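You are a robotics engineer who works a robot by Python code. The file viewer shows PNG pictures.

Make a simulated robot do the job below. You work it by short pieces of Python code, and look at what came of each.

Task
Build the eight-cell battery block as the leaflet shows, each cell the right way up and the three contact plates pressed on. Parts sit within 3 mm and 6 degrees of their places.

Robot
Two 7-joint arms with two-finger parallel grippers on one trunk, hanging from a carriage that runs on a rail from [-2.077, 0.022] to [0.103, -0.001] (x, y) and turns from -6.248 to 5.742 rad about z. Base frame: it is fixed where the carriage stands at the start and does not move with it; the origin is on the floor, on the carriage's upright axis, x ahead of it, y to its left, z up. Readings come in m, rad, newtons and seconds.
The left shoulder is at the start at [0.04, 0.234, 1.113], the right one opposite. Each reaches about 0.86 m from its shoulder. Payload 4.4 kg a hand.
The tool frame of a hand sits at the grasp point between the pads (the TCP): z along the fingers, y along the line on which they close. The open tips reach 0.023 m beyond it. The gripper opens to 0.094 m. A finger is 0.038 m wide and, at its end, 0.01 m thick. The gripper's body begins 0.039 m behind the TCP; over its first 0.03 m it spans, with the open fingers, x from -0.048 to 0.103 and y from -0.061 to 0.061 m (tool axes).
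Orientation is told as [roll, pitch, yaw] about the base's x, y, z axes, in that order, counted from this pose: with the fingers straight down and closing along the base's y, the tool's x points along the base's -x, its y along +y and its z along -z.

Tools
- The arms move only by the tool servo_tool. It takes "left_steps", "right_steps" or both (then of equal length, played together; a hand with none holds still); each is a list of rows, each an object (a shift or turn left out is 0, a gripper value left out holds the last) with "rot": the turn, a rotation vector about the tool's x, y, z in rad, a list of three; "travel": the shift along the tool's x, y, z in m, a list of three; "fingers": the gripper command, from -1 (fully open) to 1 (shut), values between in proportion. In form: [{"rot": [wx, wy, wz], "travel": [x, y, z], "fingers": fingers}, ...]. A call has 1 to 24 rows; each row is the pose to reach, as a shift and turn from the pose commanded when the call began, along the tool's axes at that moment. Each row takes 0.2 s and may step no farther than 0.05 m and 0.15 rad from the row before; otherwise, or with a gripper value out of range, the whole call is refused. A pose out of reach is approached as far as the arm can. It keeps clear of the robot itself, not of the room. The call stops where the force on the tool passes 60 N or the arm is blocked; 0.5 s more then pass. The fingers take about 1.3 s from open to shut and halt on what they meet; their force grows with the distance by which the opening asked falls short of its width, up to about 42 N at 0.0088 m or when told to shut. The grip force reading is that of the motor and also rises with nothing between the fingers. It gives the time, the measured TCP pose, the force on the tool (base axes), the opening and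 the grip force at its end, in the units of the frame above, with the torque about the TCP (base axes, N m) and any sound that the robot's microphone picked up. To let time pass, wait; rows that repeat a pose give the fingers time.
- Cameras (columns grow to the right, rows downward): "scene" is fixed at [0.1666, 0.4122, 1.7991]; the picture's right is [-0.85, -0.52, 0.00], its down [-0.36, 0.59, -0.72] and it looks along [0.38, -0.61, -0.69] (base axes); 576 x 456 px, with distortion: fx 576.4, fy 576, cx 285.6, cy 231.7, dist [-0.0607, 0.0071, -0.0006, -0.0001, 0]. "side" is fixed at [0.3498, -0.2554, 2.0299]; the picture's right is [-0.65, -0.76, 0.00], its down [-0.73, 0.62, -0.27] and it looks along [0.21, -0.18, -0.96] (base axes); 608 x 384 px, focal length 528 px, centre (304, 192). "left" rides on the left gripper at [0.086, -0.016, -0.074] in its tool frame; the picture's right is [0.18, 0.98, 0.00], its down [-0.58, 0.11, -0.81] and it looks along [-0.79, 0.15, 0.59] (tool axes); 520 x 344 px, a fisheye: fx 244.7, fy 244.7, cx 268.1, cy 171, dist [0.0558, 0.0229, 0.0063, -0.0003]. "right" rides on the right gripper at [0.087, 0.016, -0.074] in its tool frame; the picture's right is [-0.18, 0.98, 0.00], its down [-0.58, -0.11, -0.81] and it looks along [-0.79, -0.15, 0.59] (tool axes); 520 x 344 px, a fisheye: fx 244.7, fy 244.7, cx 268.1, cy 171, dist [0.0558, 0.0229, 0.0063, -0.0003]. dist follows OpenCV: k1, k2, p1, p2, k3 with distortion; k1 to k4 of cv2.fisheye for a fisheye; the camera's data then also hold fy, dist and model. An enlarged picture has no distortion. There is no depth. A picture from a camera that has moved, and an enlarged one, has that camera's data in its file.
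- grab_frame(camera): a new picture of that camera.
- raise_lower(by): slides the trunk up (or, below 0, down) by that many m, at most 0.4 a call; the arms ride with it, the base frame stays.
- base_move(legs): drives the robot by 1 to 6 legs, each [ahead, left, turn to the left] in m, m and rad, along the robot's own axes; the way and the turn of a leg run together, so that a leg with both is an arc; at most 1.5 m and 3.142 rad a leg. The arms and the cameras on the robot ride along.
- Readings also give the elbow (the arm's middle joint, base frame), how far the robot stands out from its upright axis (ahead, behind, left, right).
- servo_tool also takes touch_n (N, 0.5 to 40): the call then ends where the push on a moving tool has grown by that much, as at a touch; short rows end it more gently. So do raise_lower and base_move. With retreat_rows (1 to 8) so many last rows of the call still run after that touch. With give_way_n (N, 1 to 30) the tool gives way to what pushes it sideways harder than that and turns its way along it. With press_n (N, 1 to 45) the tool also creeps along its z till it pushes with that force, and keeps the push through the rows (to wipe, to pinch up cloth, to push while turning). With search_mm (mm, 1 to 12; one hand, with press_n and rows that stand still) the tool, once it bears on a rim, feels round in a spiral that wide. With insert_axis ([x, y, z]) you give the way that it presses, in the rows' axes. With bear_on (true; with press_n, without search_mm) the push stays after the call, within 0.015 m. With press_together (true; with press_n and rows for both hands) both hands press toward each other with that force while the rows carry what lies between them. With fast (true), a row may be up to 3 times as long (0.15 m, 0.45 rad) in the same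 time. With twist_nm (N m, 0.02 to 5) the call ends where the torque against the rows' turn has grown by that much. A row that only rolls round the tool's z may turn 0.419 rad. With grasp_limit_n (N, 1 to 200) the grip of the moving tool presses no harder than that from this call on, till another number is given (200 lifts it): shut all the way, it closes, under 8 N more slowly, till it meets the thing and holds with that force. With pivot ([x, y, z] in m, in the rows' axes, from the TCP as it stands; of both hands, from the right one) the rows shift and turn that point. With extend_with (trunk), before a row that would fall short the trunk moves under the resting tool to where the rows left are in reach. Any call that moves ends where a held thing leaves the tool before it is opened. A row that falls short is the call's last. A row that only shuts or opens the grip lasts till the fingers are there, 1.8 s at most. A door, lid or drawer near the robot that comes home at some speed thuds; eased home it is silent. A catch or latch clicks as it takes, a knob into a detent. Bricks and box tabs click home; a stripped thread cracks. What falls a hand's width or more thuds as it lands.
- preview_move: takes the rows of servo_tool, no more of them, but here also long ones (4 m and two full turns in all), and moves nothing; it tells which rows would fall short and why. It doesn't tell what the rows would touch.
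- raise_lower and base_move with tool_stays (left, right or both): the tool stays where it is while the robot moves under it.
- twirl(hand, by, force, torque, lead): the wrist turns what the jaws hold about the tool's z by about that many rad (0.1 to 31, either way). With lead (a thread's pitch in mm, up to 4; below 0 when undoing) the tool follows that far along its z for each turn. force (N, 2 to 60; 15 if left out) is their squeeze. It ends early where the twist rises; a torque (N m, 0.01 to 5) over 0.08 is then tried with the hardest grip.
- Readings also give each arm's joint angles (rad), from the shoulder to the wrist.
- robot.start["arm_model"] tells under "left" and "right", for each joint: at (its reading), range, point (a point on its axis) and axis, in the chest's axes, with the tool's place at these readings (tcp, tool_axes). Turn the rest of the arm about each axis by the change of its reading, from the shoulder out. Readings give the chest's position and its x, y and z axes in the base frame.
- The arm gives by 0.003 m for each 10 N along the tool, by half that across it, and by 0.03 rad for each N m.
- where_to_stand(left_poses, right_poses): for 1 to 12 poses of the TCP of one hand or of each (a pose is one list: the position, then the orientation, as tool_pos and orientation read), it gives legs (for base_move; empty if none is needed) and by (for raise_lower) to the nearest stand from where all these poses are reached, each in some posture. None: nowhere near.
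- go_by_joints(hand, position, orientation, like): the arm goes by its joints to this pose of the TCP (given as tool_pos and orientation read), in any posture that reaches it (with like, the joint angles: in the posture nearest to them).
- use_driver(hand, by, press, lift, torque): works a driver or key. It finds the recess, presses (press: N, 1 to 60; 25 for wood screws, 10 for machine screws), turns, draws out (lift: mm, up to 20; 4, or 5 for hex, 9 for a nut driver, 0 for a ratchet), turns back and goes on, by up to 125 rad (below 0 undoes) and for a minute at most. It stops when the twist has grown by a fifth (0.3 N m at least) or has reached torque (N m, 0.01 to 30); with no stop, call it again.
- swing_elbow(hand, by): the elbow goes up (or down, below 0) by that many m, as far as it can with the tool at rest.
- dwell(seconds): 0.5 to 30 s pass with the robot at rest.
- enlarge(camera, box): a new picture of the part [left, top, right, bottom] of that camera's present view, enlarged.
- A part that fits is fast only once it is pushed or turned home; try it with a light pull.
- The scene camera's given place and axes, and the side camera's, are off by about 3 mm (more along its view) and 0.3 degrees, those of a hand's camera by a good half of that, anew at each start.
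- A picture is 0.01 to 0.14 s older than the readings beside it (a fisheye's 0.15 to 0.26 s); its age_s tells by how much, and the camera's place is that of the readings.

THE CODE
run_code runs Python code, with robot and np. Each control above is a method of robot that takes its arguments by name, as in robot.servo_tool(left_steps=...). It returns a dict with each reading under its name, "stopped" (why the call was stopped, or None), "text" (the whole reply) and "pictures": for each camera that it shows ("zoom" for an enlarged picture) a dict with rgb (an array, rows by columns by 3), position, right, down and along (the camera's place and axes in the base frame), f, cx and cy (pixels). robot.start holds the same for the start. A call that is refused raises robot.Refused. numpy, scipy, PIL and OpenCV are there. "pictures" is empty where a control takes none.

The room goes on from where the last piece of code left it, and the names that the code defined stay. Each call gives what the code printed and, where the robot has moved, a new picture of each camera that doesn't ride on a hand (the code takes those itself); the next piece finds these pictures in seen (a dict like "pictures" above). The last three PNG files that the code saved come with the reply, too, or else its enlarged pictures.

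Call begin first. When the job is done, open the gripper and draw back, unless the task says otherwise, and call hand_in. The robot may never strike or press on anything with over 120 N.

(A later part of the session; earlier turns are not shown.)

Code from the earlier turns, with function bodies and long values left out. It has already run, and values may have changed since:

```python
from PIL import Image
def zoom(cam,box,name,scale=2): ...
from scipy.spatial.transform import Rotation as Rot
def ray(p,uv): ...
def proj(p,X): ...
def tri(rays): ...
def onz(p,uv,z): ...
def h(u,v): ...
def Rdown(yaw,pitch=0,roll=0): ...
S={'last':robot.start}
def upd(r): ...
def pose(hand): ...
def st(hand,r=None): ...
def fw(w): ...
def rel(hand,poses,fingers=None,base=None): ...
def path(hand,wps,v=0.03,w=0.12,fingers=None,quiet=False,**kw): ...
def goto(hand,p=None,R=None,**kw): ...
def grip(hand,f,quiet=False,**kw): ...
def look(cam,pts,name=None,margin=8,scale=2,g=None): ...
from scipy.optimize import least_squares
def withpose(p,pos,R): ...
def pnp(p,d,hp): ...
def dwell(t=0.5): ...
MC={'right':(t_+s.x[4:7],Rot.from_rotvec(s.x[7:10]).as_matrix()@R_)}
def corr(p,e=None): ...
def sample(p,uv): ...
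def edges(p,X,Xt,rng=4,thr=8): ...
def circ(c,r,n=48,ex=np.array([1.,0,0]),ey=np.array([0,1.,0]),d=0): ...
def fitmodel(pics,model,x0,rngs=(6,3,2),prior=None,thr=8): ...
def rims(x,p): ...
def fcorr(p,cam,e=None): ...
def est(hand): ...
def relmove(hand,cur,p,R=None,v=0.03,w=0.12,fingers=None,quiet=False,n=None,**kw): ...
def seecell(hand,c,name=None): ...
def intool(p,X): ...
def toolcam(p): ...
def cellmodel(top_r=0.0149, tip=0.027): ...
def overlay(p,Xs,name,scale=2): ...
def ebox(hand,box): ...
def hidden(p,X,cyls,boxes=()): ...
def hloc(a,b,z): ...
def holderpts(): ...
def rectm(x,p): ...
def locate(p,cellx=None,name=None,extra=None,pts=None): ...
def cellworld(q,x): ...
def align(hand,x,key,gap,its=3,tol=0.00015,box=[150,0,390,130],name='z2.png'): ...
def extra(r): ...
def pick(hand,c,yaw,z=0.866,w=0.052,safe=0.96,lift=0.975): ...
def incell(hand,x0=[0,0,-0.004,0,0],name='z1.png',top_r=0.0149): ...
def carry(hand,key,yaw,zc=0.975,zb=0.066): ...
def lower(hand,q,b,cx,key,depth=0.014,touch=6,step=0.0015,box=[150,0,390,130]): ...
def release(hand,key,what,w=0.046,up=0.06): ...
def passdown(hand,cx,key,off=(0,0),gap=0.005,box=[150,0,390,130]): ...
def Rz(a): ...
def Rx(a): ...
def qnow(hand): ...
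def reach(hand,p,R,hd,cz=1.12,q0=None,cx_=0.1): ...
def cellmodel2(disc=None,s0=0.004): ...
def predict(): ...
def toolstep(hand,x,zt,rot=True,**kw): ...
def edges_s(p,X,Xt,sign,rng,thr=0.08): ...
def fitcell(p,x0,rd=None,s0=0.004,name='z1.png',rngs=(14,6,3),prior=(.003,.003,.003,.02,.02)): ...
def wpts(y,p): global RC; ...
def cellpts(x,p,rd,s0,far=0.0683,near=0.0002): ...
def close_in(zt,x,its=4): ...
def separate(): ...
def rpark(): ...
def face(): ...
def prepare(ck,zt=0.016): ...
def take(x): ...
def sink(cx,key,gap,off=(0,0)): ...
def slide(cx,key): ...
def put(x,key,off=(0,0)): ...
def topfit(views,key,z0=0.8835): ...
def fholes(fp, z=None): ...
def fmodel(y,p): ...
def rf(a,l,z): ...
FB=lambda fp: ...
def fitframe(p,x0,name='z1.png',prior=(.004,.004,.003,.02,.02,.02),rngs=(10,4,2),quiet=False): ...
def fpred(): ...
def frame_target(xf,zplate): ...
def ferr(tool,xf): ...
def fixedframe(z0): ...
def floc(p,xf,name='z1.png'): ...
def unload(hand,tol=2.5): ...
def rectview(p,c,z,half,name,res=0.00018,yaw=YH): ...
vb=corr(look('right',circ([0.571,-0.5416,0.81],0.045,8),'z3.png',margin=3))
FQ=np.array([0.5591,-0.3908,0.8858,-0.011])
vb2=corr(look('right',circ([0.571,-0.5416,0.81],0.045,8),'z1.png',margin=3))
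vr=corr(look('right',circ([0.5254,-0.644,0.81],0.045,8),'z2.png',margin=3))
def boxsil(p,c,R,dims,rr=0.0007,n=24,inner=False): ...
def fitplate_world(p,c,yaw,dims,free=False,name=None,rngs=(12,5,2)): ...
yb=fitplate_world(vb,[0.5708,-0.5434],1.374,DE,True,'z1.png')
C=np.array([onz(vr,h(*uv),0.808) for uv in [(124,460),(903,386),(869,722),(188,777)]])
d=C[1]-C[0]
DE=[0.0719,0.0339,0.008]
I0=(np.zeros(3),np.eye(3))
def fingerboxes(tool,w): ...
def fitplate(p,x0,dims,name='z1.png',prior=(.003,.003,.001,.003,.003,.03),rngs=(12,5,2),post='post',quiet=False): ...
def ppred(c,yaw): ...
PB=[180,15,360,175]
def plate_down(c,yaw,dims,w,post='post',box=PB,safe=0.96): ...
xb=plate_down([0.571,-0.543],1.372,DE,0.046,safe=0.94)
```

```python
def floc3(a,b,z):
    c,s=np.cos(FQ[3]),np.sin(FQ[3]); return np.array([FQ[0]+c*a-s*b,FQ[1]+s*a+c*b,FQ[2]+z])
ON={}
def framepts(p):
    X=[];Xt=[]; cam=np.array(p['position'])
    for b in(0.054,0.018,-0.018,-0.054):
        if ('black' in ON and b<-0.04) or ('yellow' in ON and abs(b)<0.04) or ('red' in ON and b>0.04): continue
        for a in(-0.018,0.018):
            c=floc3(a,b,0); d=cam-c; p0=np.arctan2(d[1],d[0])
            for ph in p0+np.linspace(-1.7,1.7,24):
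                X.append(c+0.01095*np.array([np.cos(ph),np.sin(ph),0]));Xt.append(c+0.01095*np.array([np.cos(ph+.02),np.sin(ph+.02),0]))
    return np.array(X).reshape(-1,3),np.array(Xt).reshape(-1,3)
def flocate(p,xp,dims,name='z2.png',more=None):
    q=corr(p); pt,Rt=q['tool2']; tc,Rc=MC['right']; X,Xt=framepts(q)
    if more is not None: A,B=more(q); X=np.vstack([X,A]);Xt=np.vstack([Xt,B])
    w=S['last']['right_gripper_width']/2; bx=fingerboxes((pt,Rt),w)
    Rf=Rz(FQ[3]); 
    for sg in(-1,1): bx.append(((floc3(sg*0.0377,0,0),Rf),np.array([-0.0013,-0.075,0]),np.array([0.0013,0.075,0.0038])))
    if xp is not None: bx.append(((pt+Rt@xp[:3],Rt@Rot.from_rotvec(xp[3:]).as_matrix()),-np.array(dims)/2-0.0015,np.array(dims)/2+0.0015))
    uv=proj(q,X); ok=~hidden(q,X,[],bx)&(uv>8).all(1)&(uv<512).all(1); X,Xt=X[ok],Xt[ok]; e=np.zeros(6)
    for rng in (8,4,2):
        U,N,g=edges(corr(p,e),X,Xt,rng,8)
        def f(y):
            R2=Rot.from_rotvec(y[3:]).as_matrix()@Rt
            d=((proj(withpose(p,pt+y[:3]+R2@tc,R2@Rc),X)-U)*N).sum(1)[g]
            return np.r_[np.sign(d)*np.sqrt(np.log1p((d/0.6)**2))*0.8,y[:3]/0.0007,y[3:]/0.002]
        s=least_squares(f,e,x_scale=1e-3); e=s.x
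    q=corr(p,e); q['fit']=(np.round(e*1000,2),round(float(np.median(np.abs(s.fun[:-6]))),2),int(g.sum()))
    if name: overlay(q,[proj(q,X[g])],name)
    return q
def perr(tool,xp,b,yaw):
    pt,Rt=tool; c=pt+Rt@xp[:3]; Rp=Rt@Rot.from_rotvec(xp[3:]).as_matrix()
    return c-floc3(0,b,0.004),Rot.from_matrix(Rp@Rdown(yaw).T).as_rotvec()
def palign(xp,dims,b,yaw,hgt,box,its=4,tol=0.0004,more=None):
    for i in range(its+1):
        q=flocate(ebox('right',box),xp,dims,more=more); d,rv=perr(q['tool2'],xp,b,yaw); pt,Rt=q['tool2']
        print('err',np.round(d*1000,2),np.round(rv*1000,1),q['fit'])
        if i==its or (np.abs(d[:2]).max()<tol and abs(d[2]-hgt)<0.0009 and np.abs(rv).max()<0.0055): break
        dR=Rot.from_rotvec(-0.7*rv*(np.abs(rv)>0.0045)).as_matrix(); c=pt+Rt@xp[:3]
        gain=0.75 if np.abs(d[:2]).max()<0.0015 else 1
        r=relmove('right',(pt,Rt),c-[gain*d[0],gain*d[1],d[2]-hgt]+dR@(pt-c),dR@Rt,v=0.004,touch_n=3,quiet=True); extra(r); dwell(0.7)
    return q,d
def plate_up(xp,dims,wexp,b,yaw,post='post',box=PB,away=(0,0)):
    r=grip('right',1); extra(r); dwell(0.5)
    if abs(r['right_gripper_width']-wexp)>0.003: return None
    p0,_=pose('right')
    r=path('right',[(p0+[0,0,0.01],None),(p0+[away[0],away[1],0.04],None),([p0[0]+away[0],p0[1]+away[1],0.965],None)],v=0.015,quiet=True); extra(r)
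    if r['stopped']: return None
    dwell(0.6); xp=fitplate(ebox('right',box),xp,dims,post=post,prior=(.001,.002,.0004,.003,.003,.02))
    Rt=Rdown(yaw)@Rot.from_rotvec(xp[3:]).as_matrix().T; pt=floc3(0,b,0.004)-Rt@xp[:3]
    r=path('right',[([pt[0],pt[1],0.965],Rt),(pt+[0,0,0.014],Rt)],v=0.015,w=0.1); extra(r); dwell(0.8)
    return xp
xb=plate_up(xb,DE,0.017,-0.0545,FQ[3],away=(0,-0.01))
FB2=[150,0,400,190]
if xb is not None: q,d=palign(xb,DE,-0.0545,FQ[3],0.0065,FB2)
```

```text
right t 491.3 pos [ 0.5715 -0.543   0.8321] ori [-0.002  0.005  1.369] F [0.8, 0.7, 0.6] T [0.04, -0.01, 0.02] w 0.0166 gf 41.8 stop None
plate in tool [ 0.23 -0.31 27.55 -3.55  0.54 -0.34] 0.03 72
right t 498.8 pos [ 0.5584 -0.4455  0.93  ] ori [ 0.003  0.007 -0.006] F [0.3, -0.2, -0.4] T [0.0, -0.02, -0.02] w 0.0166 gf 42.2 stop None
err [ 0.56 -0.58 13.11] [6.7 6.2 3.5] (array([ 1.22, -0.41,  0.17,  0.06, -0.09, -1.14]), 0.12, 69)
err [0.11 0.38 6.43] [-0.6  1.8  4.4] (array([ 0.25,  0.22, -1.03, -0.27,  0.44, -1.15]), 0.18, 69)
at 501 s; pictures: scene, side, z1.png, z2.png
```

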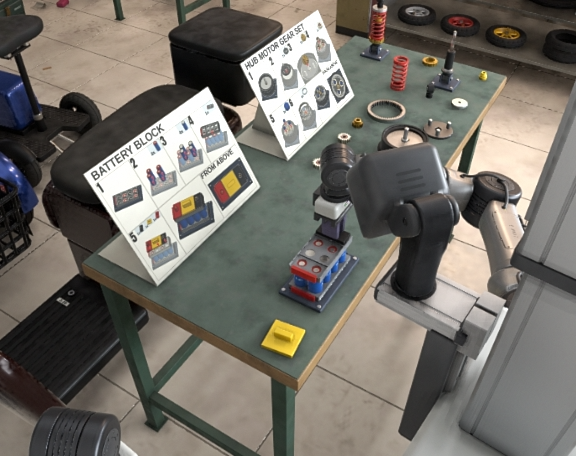

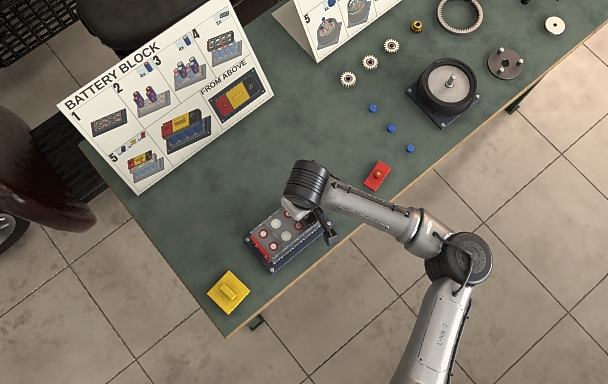

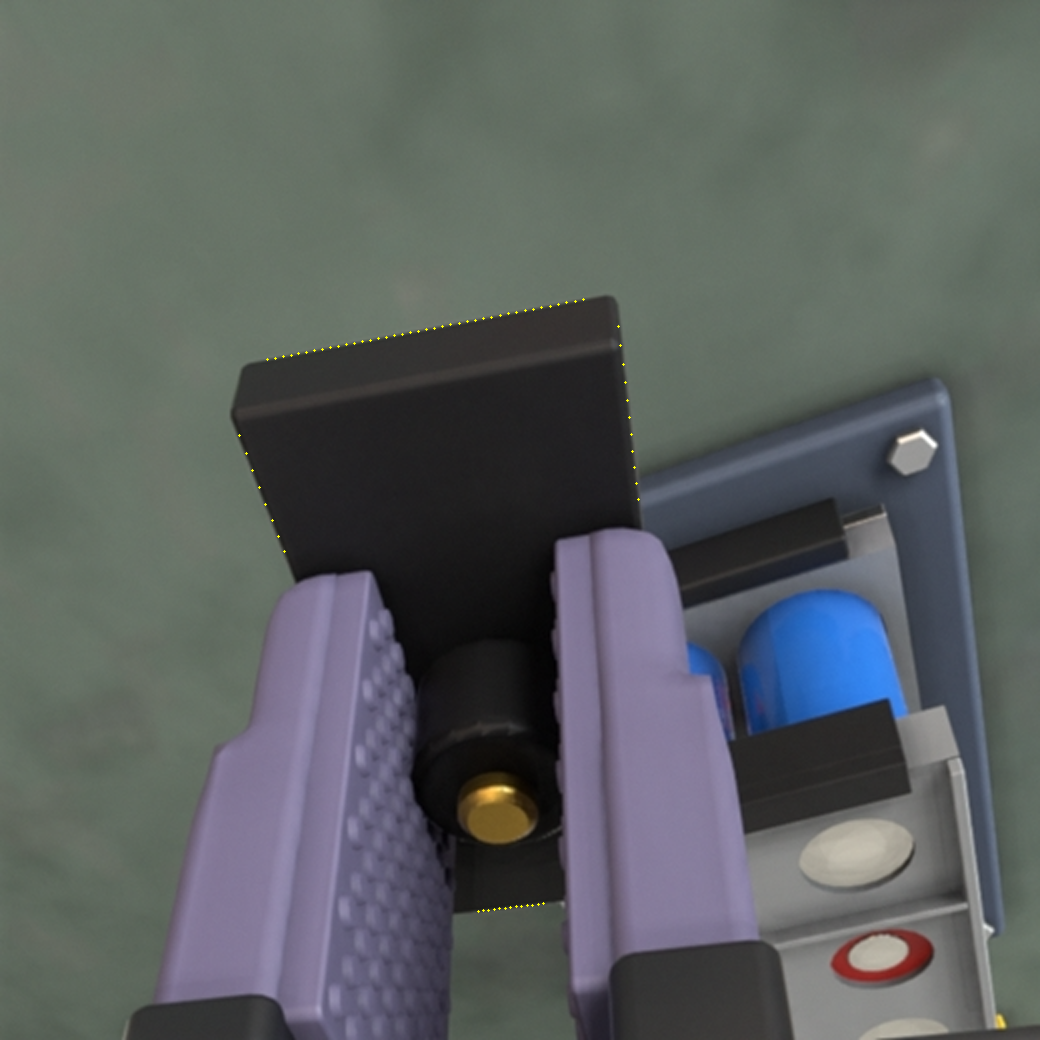

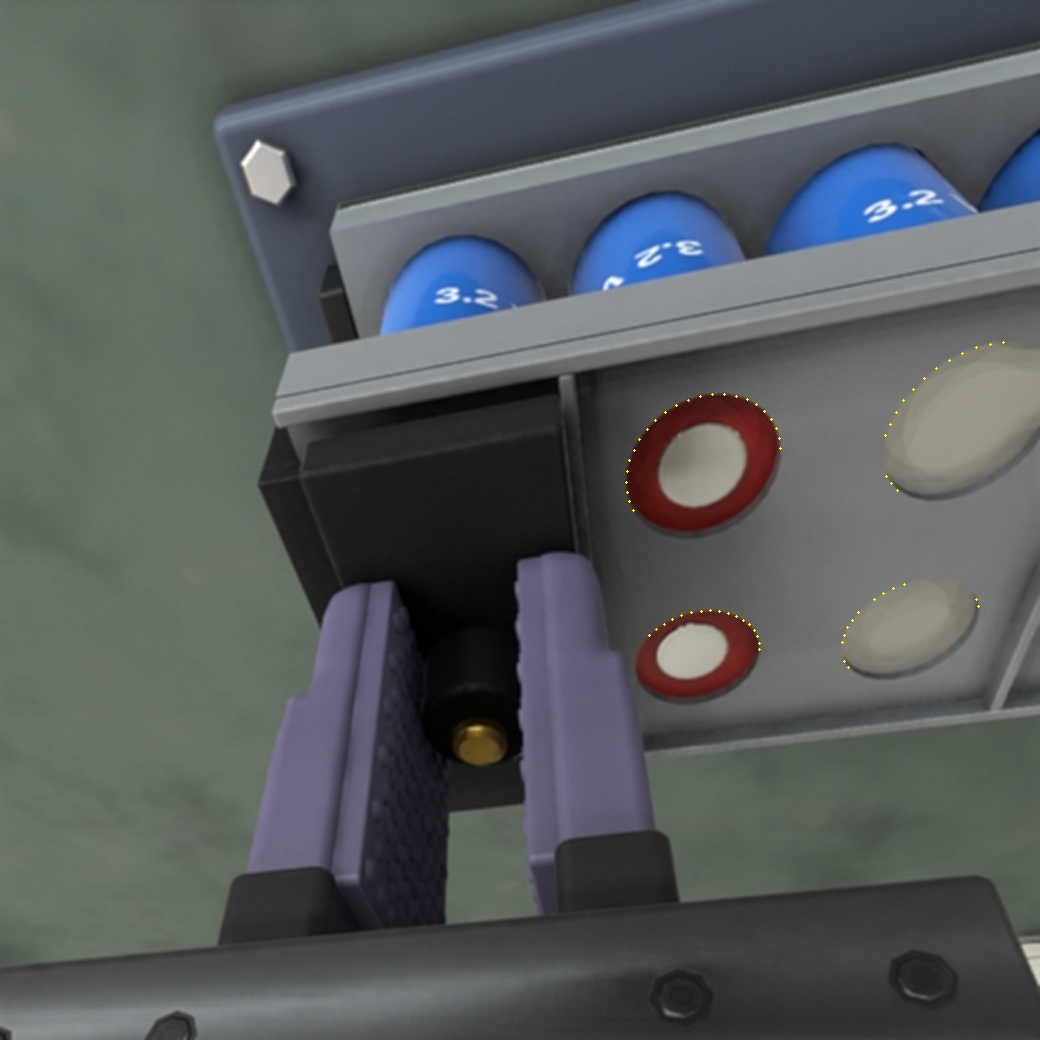

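```python
def plower(q,d,xp,dims,b,yaw,box,more=None,touch=5):
    pt,Rt=q['tool2']; tot=d[2]+0.003; n=int(np.ceil(tot/0.0007))
    rows=[(pt+[-0.7*d[0],-0.7*d[1],-tot*i/n],Rt) for i in range(1,n+1)]
    r=upd(robot.servo_tool(right_steps=rel('right',rows,base=(pt,Rt)),touch_n=touch)); st('right'); extra(r)
    r=dwell(0.7); extra(r); return pcheck(xp,dims,b,yaw,box,more)
def pcheck(xp,dims,b,yaw,box,more=None):
    q=flocate(ebox('right',box),xp,dims,more=more); d,rv=perr(q['tool2'],xp,b,yaw)
    print('now',np.round(d*1000,2),np.round(rv*1000,1),q['fit'],S['last']['right_ft_force'],S['last']['right_torque']); return q,d
q,d=plower(q,d,xb,DE,-0.0545,FQ[3],FB2)
p=ebox('right',PB); Image.fromarray(p['rgb']).resize((1040,1040),Image.LANCZOS).save('z1.png')
zoom('scene',[305,205,360,260],'z3.png');
```

```text
right t 504.1 pos [ 0.5577 -0.4459  0.9199] ori [-0.001  0.002 -0.005] F [-0.3, -0.4, 0.7] T [0.07, 0.06, 0.01] w 0.0166 gf 42.2 stop stopped in row 12 (right hand): the force on the tool changed by as much as was asked; the commanded pose now lies on the row's line, as far along as the tool got
>> heard: snap | stopped in row 12 (right hand): the force on the tool changed by as much as was asked; the commanded pose now lies on the row's line, as far along as the tool got
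now [-0.57 -0.19  1.46] [1.3 2.6 4.2] (array([ 0.28, -0.15, -0.75, -0.18,  0.38, -1.18]), 0.19, 66) [0.0, -0.2, 0.7] [0.08, 0.02, 0.0]
at 505 s; pictures: scene, side, z2.png, z1.png, z3.png
```

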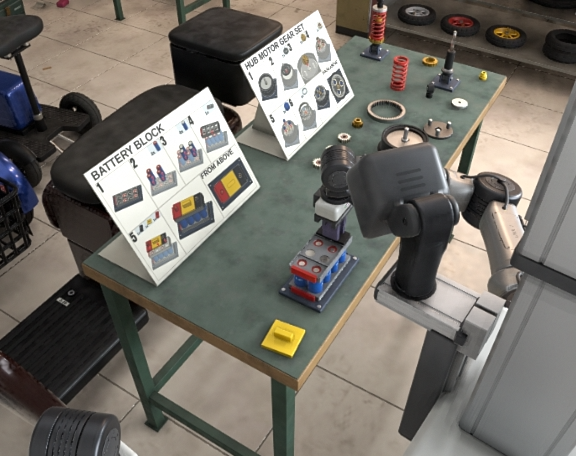

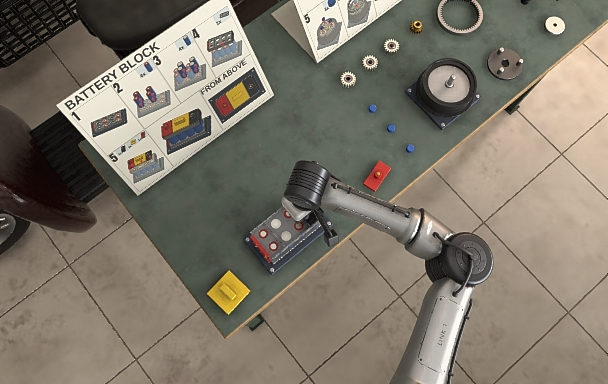

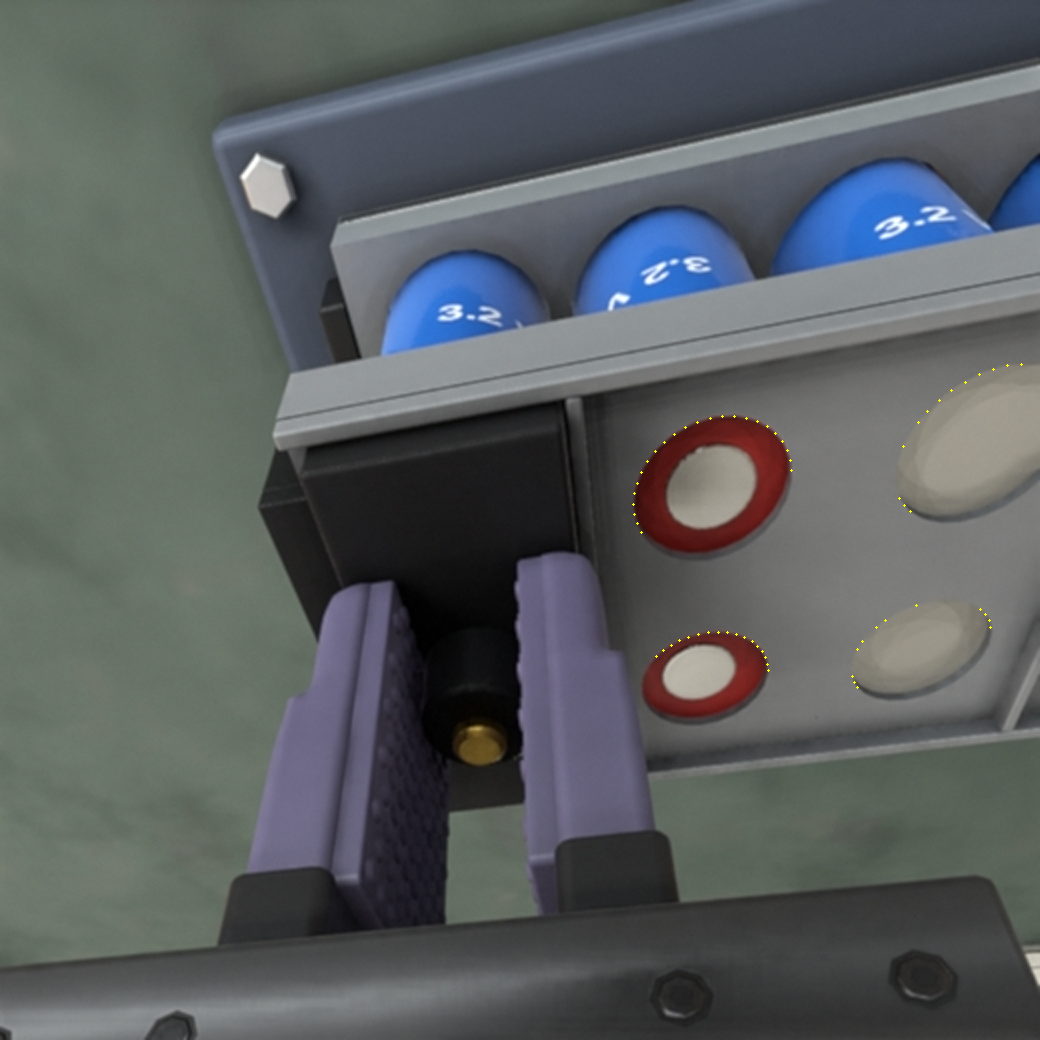

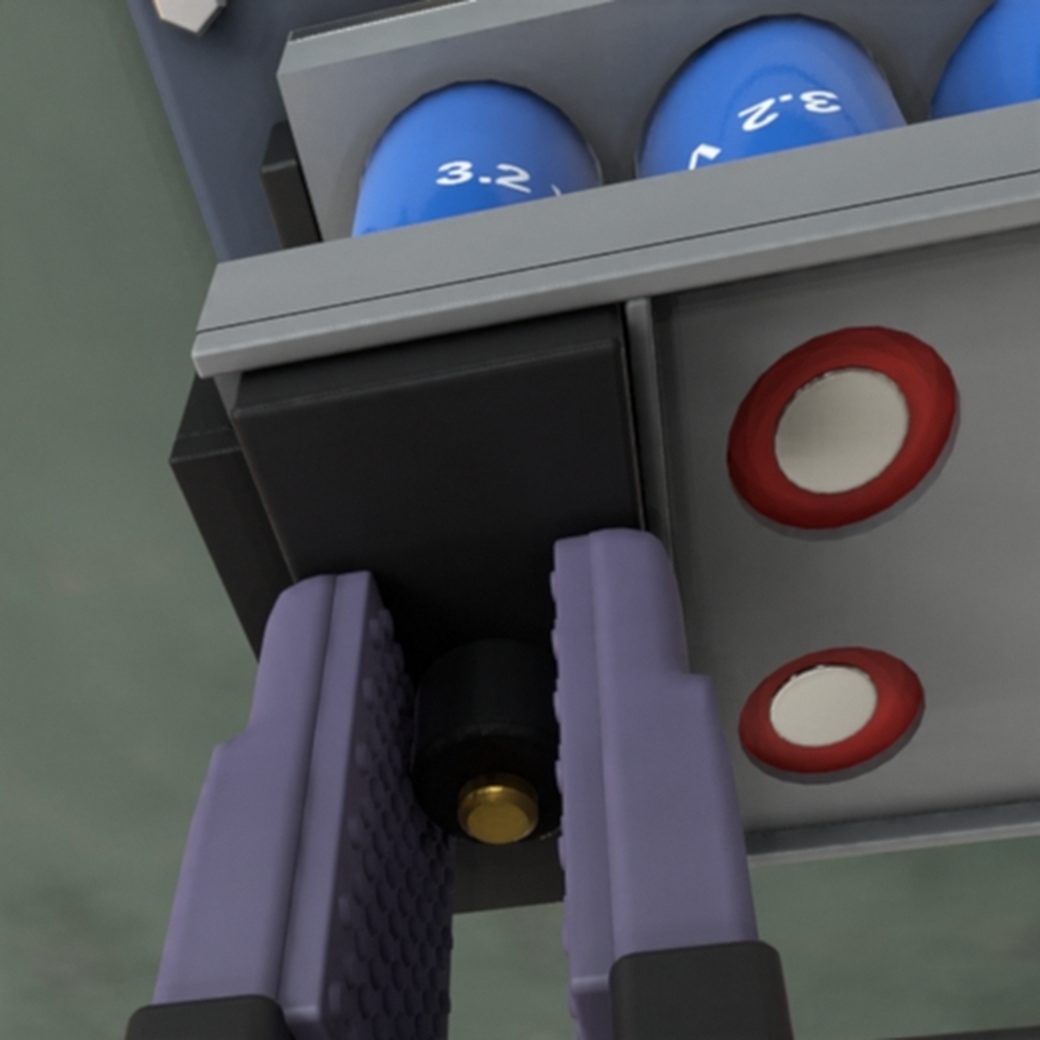

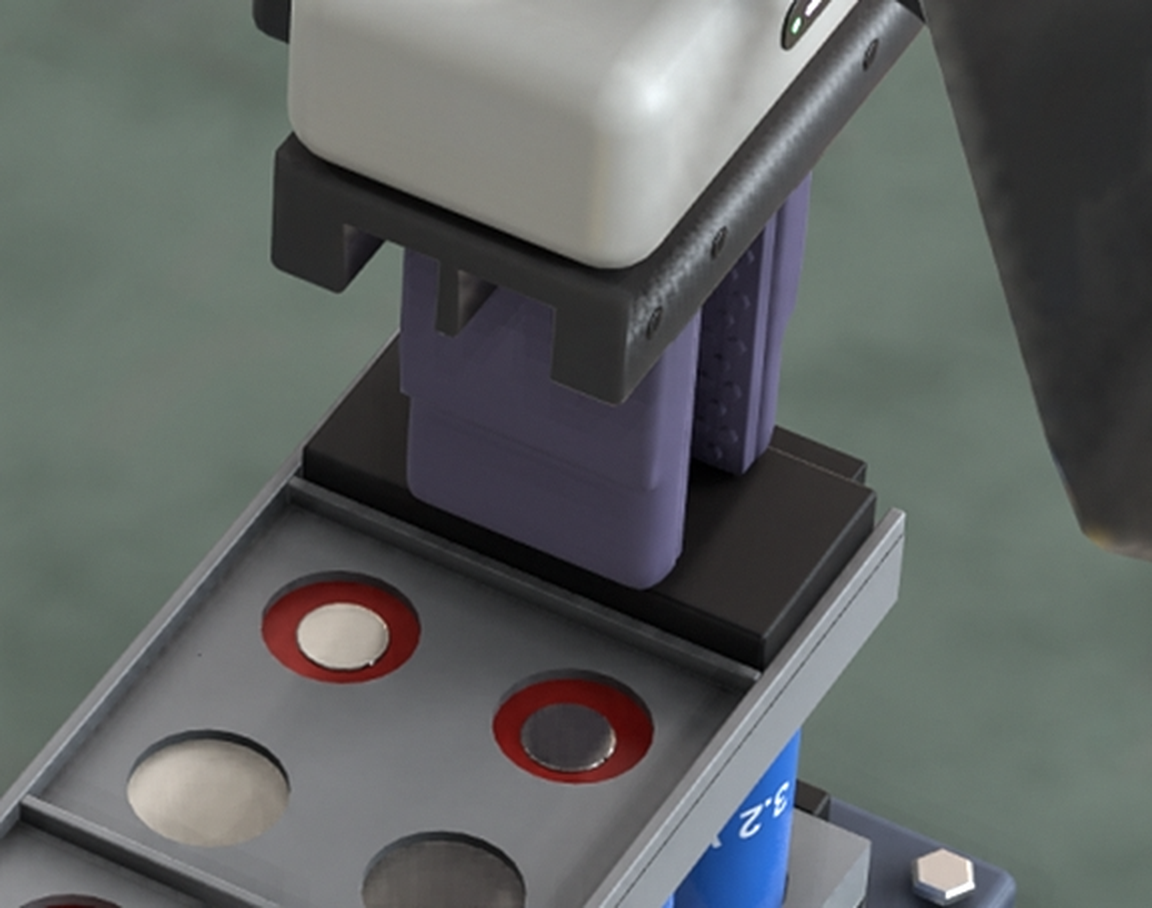

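```python
for F in (15,30):
    r=upd(robot.servo_tool(right_steps=[{}]*6,press_n=F)); st('right'); extra(r)
    r=dwell(0.6); extra(r)
    q,d=pcheck(xb,DE,-0.0545,FQ[3],FB2)
p=ebox('right',PB); Image.fromarray(p['rgb']).resize((1040,1040),Image.LANCZOS).save('z1.png')
zoom('scene',[305,205,360,260],'z3.png');
```

```text
right t 506.2 pos [ 0.5579 -0.4461  0.9198] ori [-0.001  0.002 -0.005] F [-3.1, 1.2, 13.5] T [0.08, 0.16, -0.03] w 0.0166 gf 41.8 stop None
now [-0.53 -0.21  1.4 ] [1.8 1.3 4.6] (array([-0.07,  0.08, -0.76, -0.13,  0.3 , -1.08]), 0.23, 69) [-2.7, 1.8, 13.2] [0.08, 0.15, -0.01]
right t 508.2 pos [ 0.5582 -0.4463  0.9197] ori [-0.002 -0.003 -0.006] F [-5.9, 2.7, 28.9] T [0.21, 0.29, 0.01] w 0.0166 gf 42.2 stop None
now [-0.47 -0.23  1.34] [ 1.4 -3.5  4.9] (array([-0.31, -0.01, -0.66, -0.27,  0.  , -0.56]), 0.16, 64) [-6.5, 2.3, 29.6] [0.19, 0.33, -0.01]
at 509 s; pictures: scene, side, z2.png, z1.png, z3.png
```

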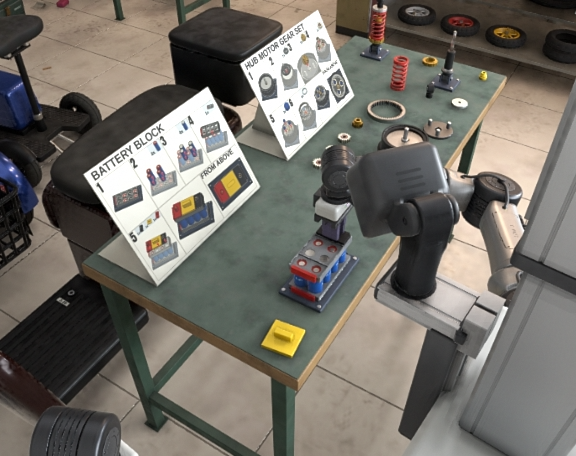

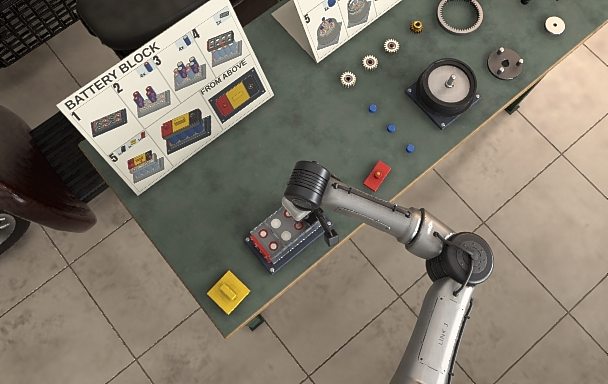

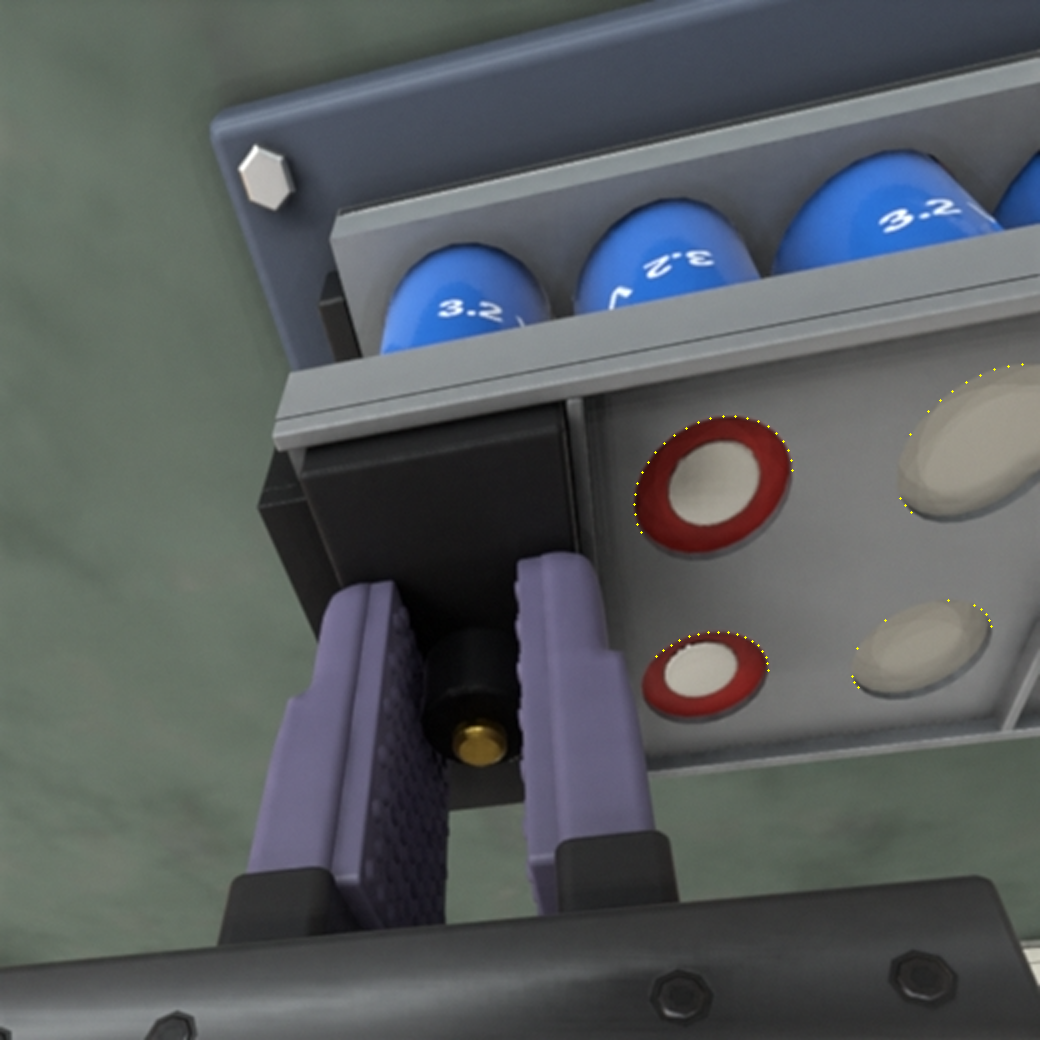

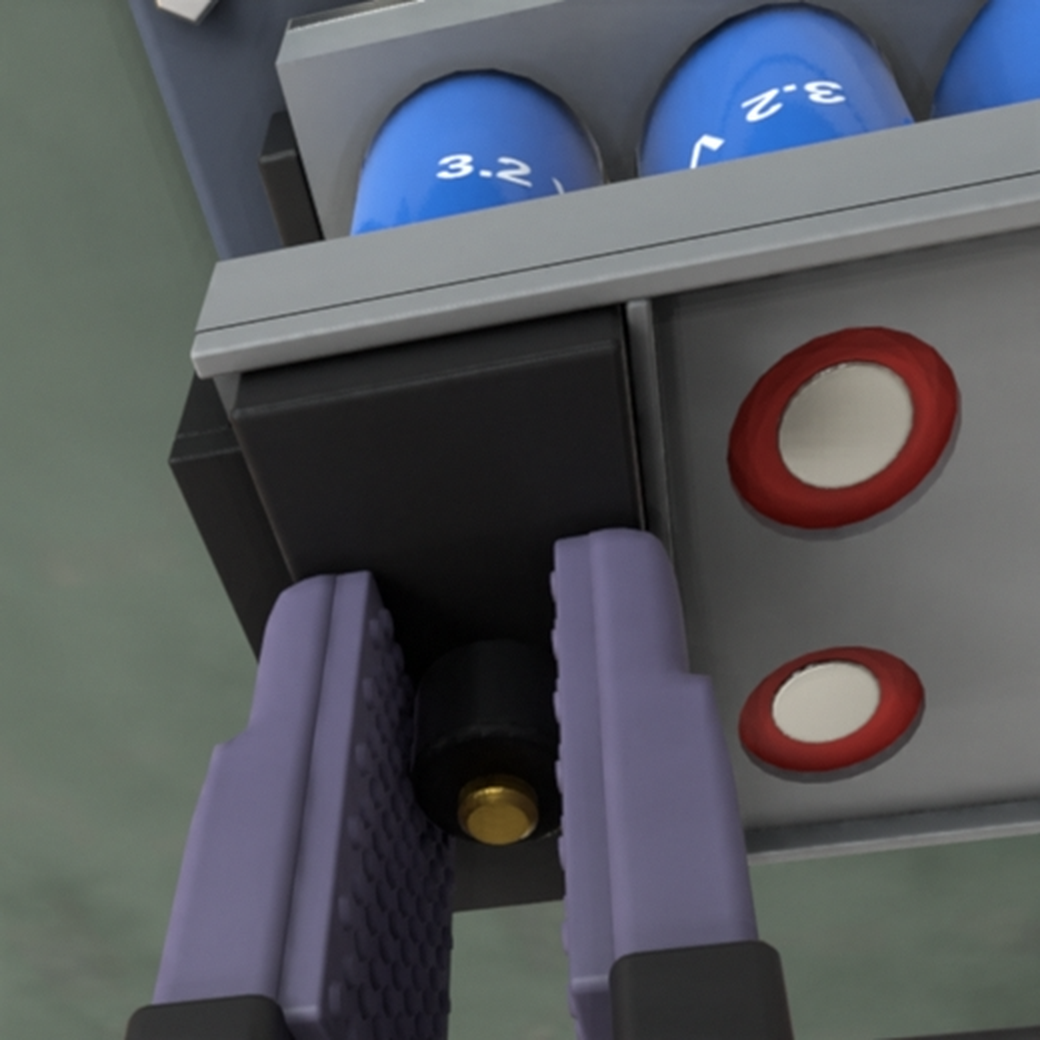

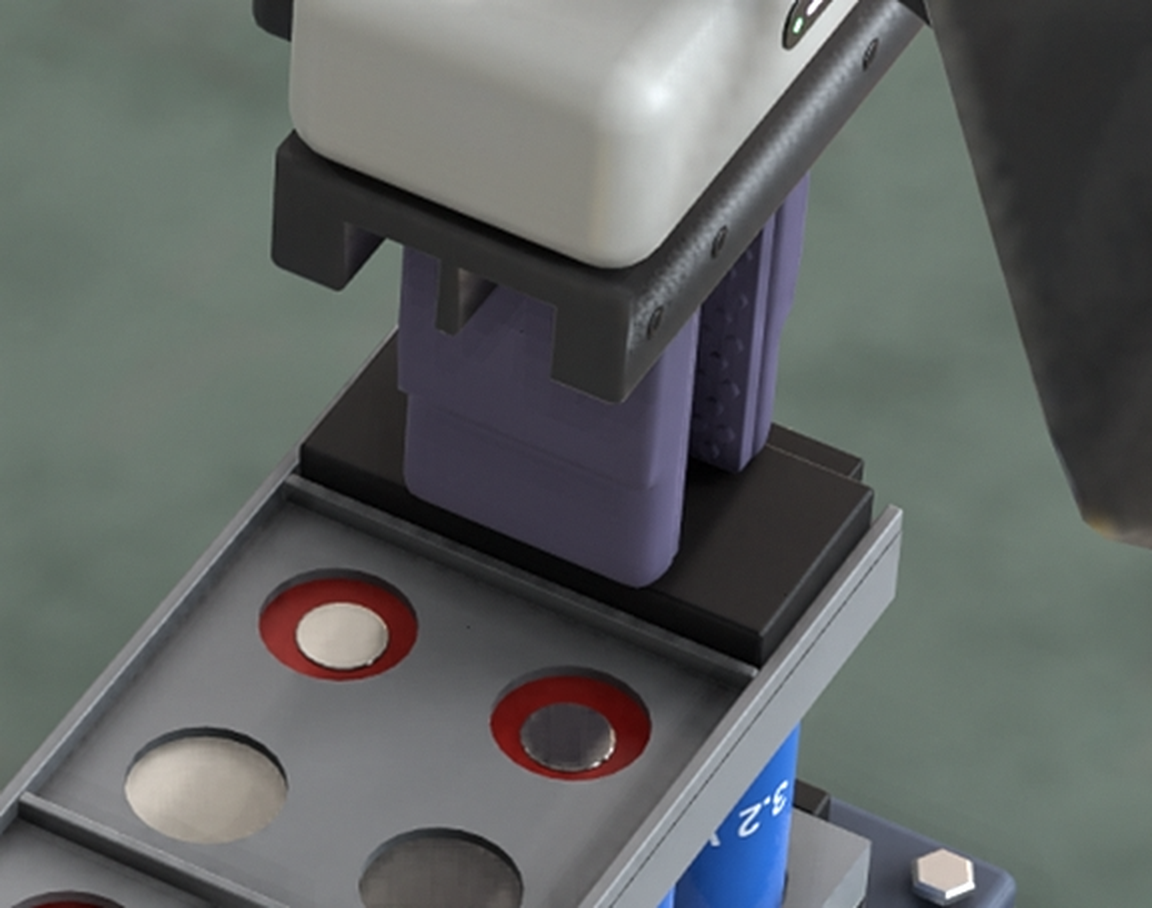

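```python
def plate_release(w=0.04):
    unload('right')
    r=grip('right',fw(w),quiet=True); extra(r)
    r=relmove('right',pose('right'),pose('right')[0]+[0,0,0.05],v=0.008); extra(r)
plate_release(); ON['black']=1
dwell(0.6); vk=corr(look('right',[floc3(a,b,0) for a in(-.04,.04) for b in(-.085,.02)],'z2.png'))
goto('right',[0.52,-0.20,0.97],Rdown(0.113),fingers=fw(0.09)); goto('right',[0.505,-0.20,0.92],Rdown(0.113)); dwell(0.8)
vy=corr(look('right',circ([0.539,-0.1975,0.808],0.055,8),None,margin=3))
yy=fitplate_world(vy,[0.5391,-0.1974],0.113,[0.069,0.072,0.008],True,'z1.png',rngs=(14,6,2))
```

```text
right t 511.0 pos [ 0.5581 -0.446   0.9198] ori [-0.003 -0.005 -0.006] F [0.3, -1.1, 2.4] T [0.09, 0.01, 0.01] w 0.0166 gf 41.7 stop None
right t 514.0 pos [ 0.558  -0.4449  0.9674] ori [-0.005 -0.006 -0.007] F [-0.8, 0.4, -0.2] T [-0.01, 0.0, -0.04] w 0.0403 gf 0.0 stop None
right t 516.8 pos [ 0.5199 -0.1979  0.9704] ori [0.002 0.002 0.107] F [0.0, -0.4, -0.2] T [-0.01, 0.0, -0.01] w 0.09 gf 0.0 stop None
right t 517.6 pos [ 0.5064 -0.2     0.9203] ori [0.003 0.002 0.114] F [-0.4, -0.2, 0.2] T [0.0, -0.03, 0.03] w 0.09 gf 0.1 stop None
[ 0.5402 -0.1955  0.1209  0.0695  0.0723  0.008 ] 0.05 102
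at 518 s; pictures: scene, side, z2.png, z1.png
```

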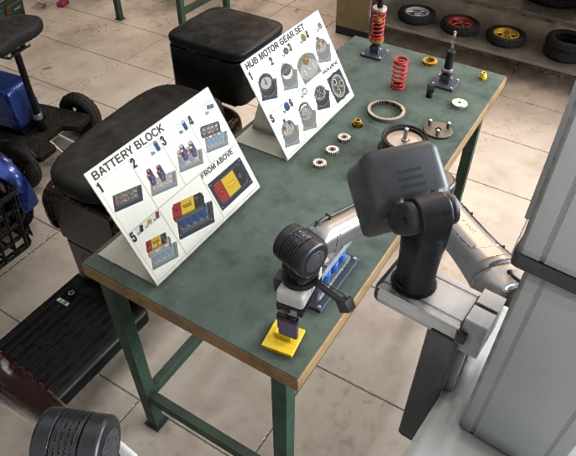

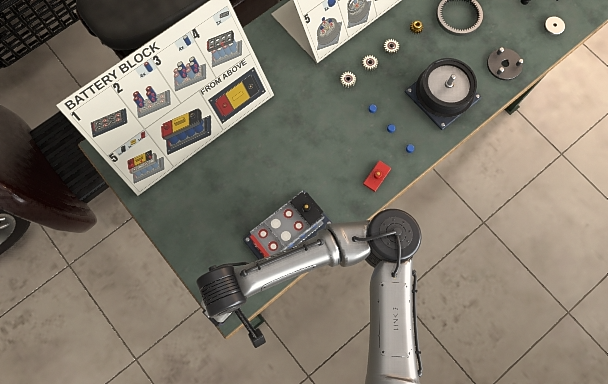

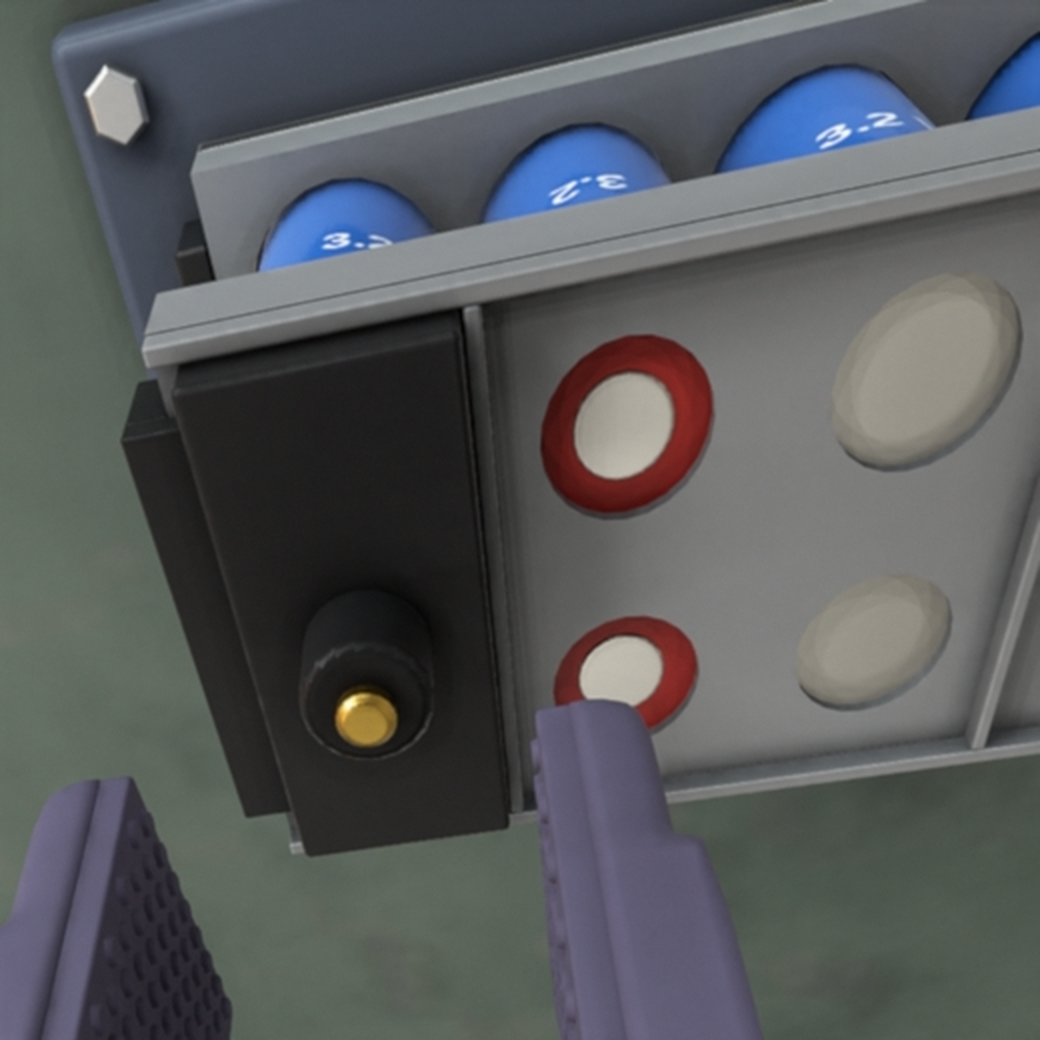

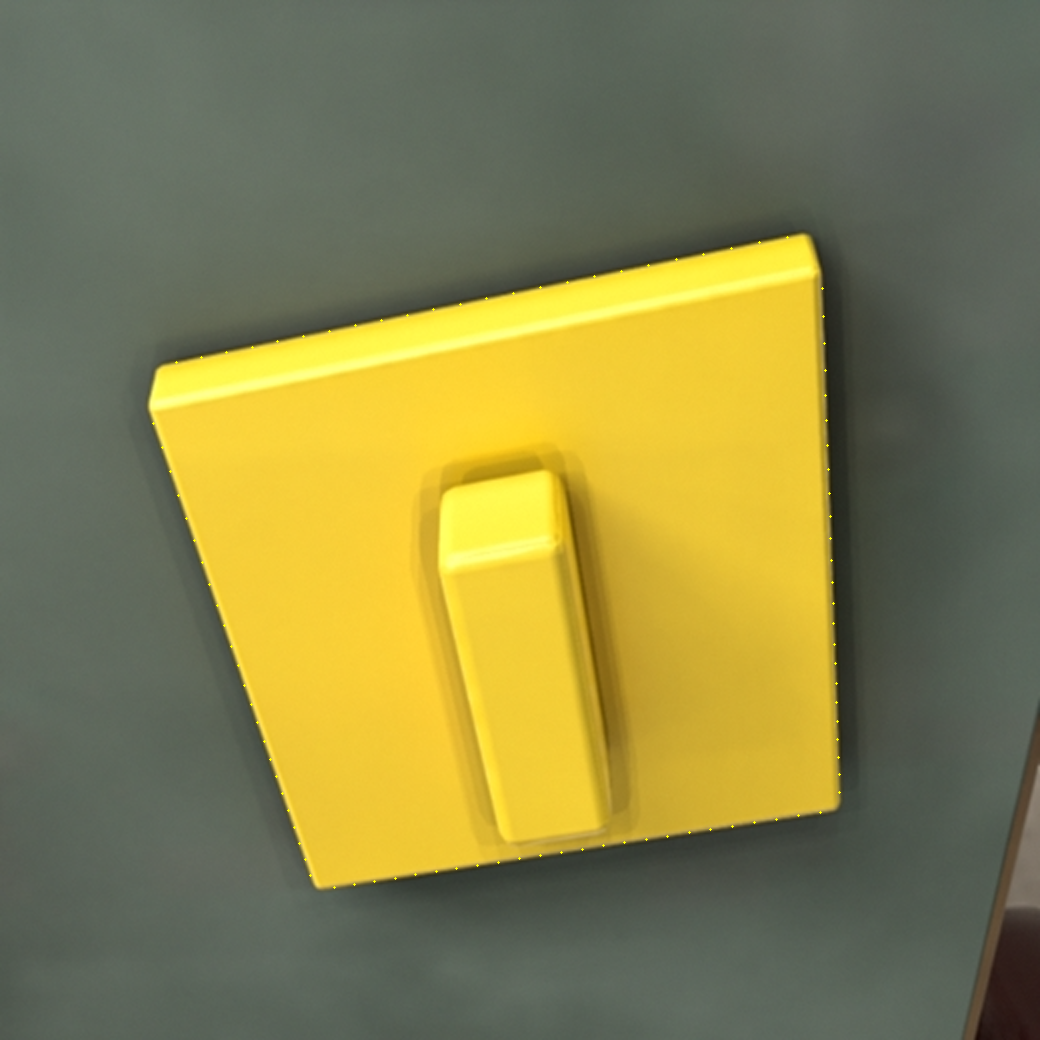

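```python
print(S['last']['right_elbow'],S['last']['chest position'])
r=upd(robot.raise_lower(by=0.06)); extra(r); print(r['right_elbow'],r['chest position'])
DY=[0.069,0.072,0.008]; YB=[150,10,385,185]
xy=plate_down([0.540,-0.196],0.121,DY,0.036,post='bar',box=YB,safe=0.95)
print(S['last']['right_elbow'])
```

```text
[0.3814, -0.5009, 1.0478] [0.0985, -0.0012, 1.0851]
[0.3805, -0.5008, 1.1054] [0.0998, -0.0015, 1.1424]
plate in tool [ 0.24 -1.13 57.78  5.1   3.57  1.43] 0.03 96
  pred [-0.94 -1.05 58.02  5.26  4.56  2.86]
plate in tool [ 1.09  0.7  28.04 -6.45 -0.58  1.65] 0.05 75
  pred [ 0.48  1.26 28.68 -6.11  1.66  3.23]
plate in tool [ 0.15 -1.17 28.11  4.54  3.81  1.26] 0.04 71
  pred [-1.14 -0.63 29.15  4.95  6.2   3.46]
[0.3813, -0.4816, 1.0319]
at 530 s; pictures: scene, side, z1.png
```

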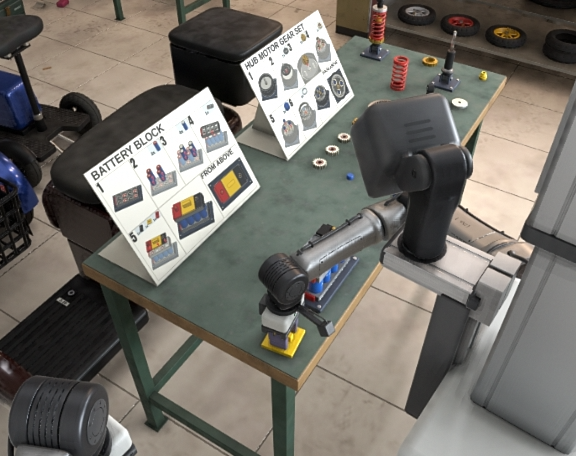

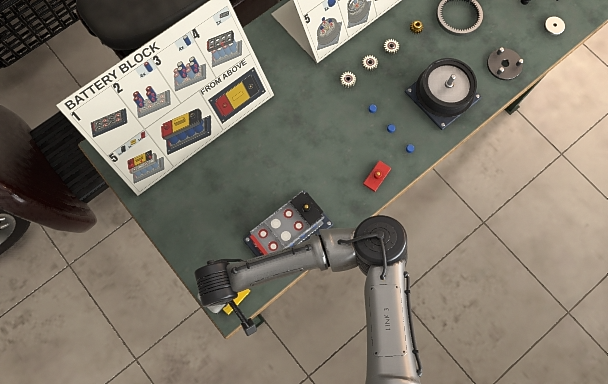

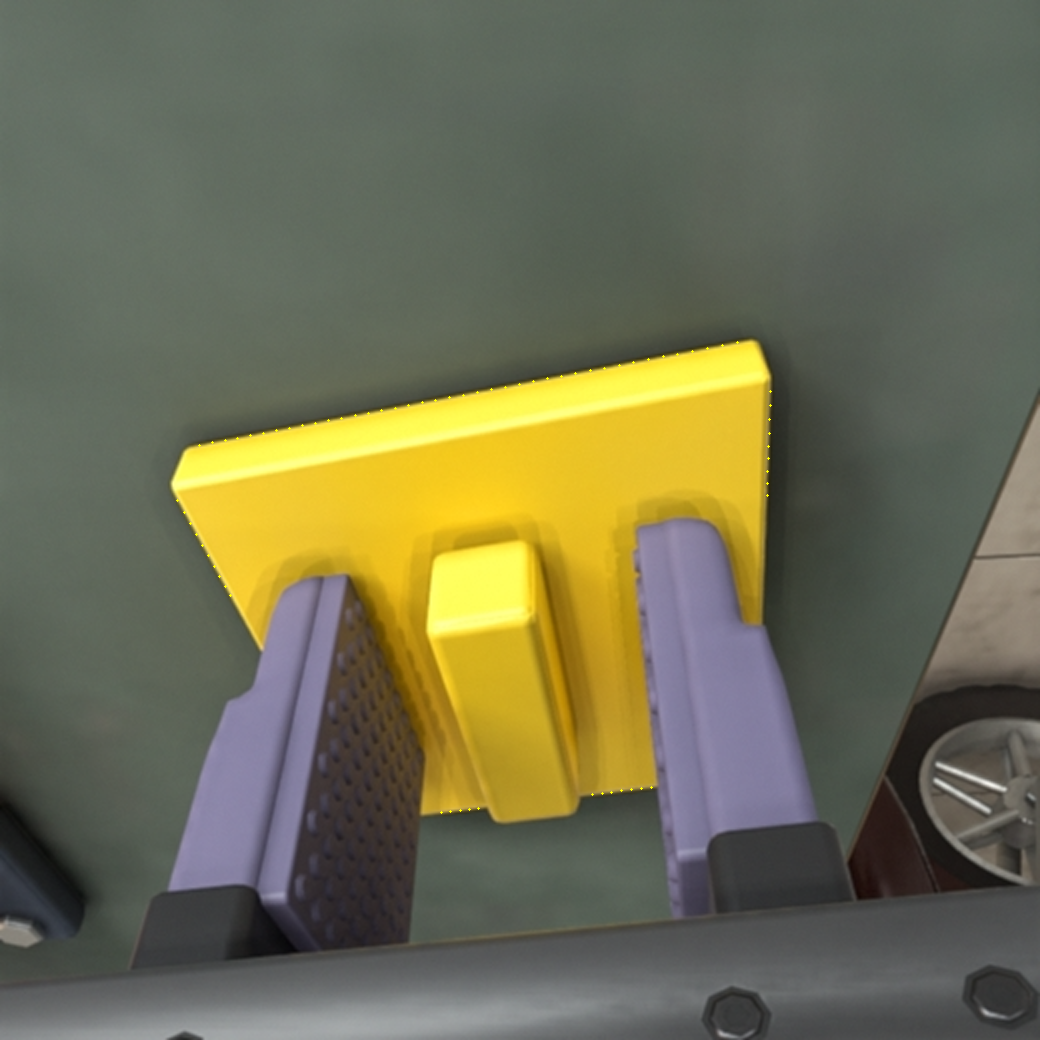

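```python
def line(a0,b0,z0,a1,b1,z1,n=30):
    A=floc3(a0,b0,z0);B=floc3(a1,b1,z1); t=np.linspace(0,1,n)[:,None]; u=(B-A)/np.linalg.norm(B-A)
    return A+(B-A)*t,A+(B-A)*t+0.001*u
def stack(ls): return np.vstack([l[0] for l in ls]),np.vstack([l[1] for l in ls])
def rails_along(q): return stack([line(sg*0.0389,-0.07,0.0039,sg*0.0389,0.072,0.0039,36) for sg in(-1,1)])
YY=FQ[3]-np.pi/2
xy=plate_up(xy,DY,0.011,0.0,YY,post='bar',box=YB)
FB3=[150,0,390,170]
if xy is not None: q,d=palign(xy,DY,0.0,YY,0.011,FB3,more=rails_along)
```

```text
right t 530.9 pos [ 0.5384 -0.1965  0.833 ] ori [ 0.004 -0.006  0.125] F [-0.3, 0.4, 0.0] T [-0.05, 0.0, -0.01] w 0.0129 gf 41.8 stop None
plate in tool [ 0.06 -0.52 28.21  1.78  1.77 -1.3 ] 0.14 105
right t 539.3 pos [ 0.5589 -0.3923  0.9318] ori [ 0.002 -0.006 -1.586] F [0.0, 0.8, -0.3] T [-0.01, 0.0, 0.01] w 0.0128 gf 41.8 stop None
err [-1.54 -1.53 14.57] [-3.5  0.8  1.7] (array([-0.21, -0.58,  0.3 , -0.12,  0.28,  4.67]), 0.33, 71)
err [ 0.95  0.1  11.01] [-3.   1.   1.5] (array([ 0.14, -0.68,  0.01, -0.11,  0.3 ,  4.3 ]), 0.32, 67)
err [ 0.36  0.86 10.89] [-3.7  0.6  1.6] (array([ 0.21, -0.63, -0.58, -0.34,  0.21,  3.87]), 0.34, 66)
err [-0.53  0.34 10.64] [-3.   1.1  1.3] (array([ 0.21, -0.4 , -1.04, -0.51,  0.1 ,  4.11]), 0.33, 68)
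err [-0.06 -0.5  11.76] [-2.1 -0.2  2. ] (array([-0.25, -0.08,  0.15,  0.1 ,  0.29,  3.64]), 0.31, 67)
at 545 s; pictures: scene, side, z1.png, z2.png
```

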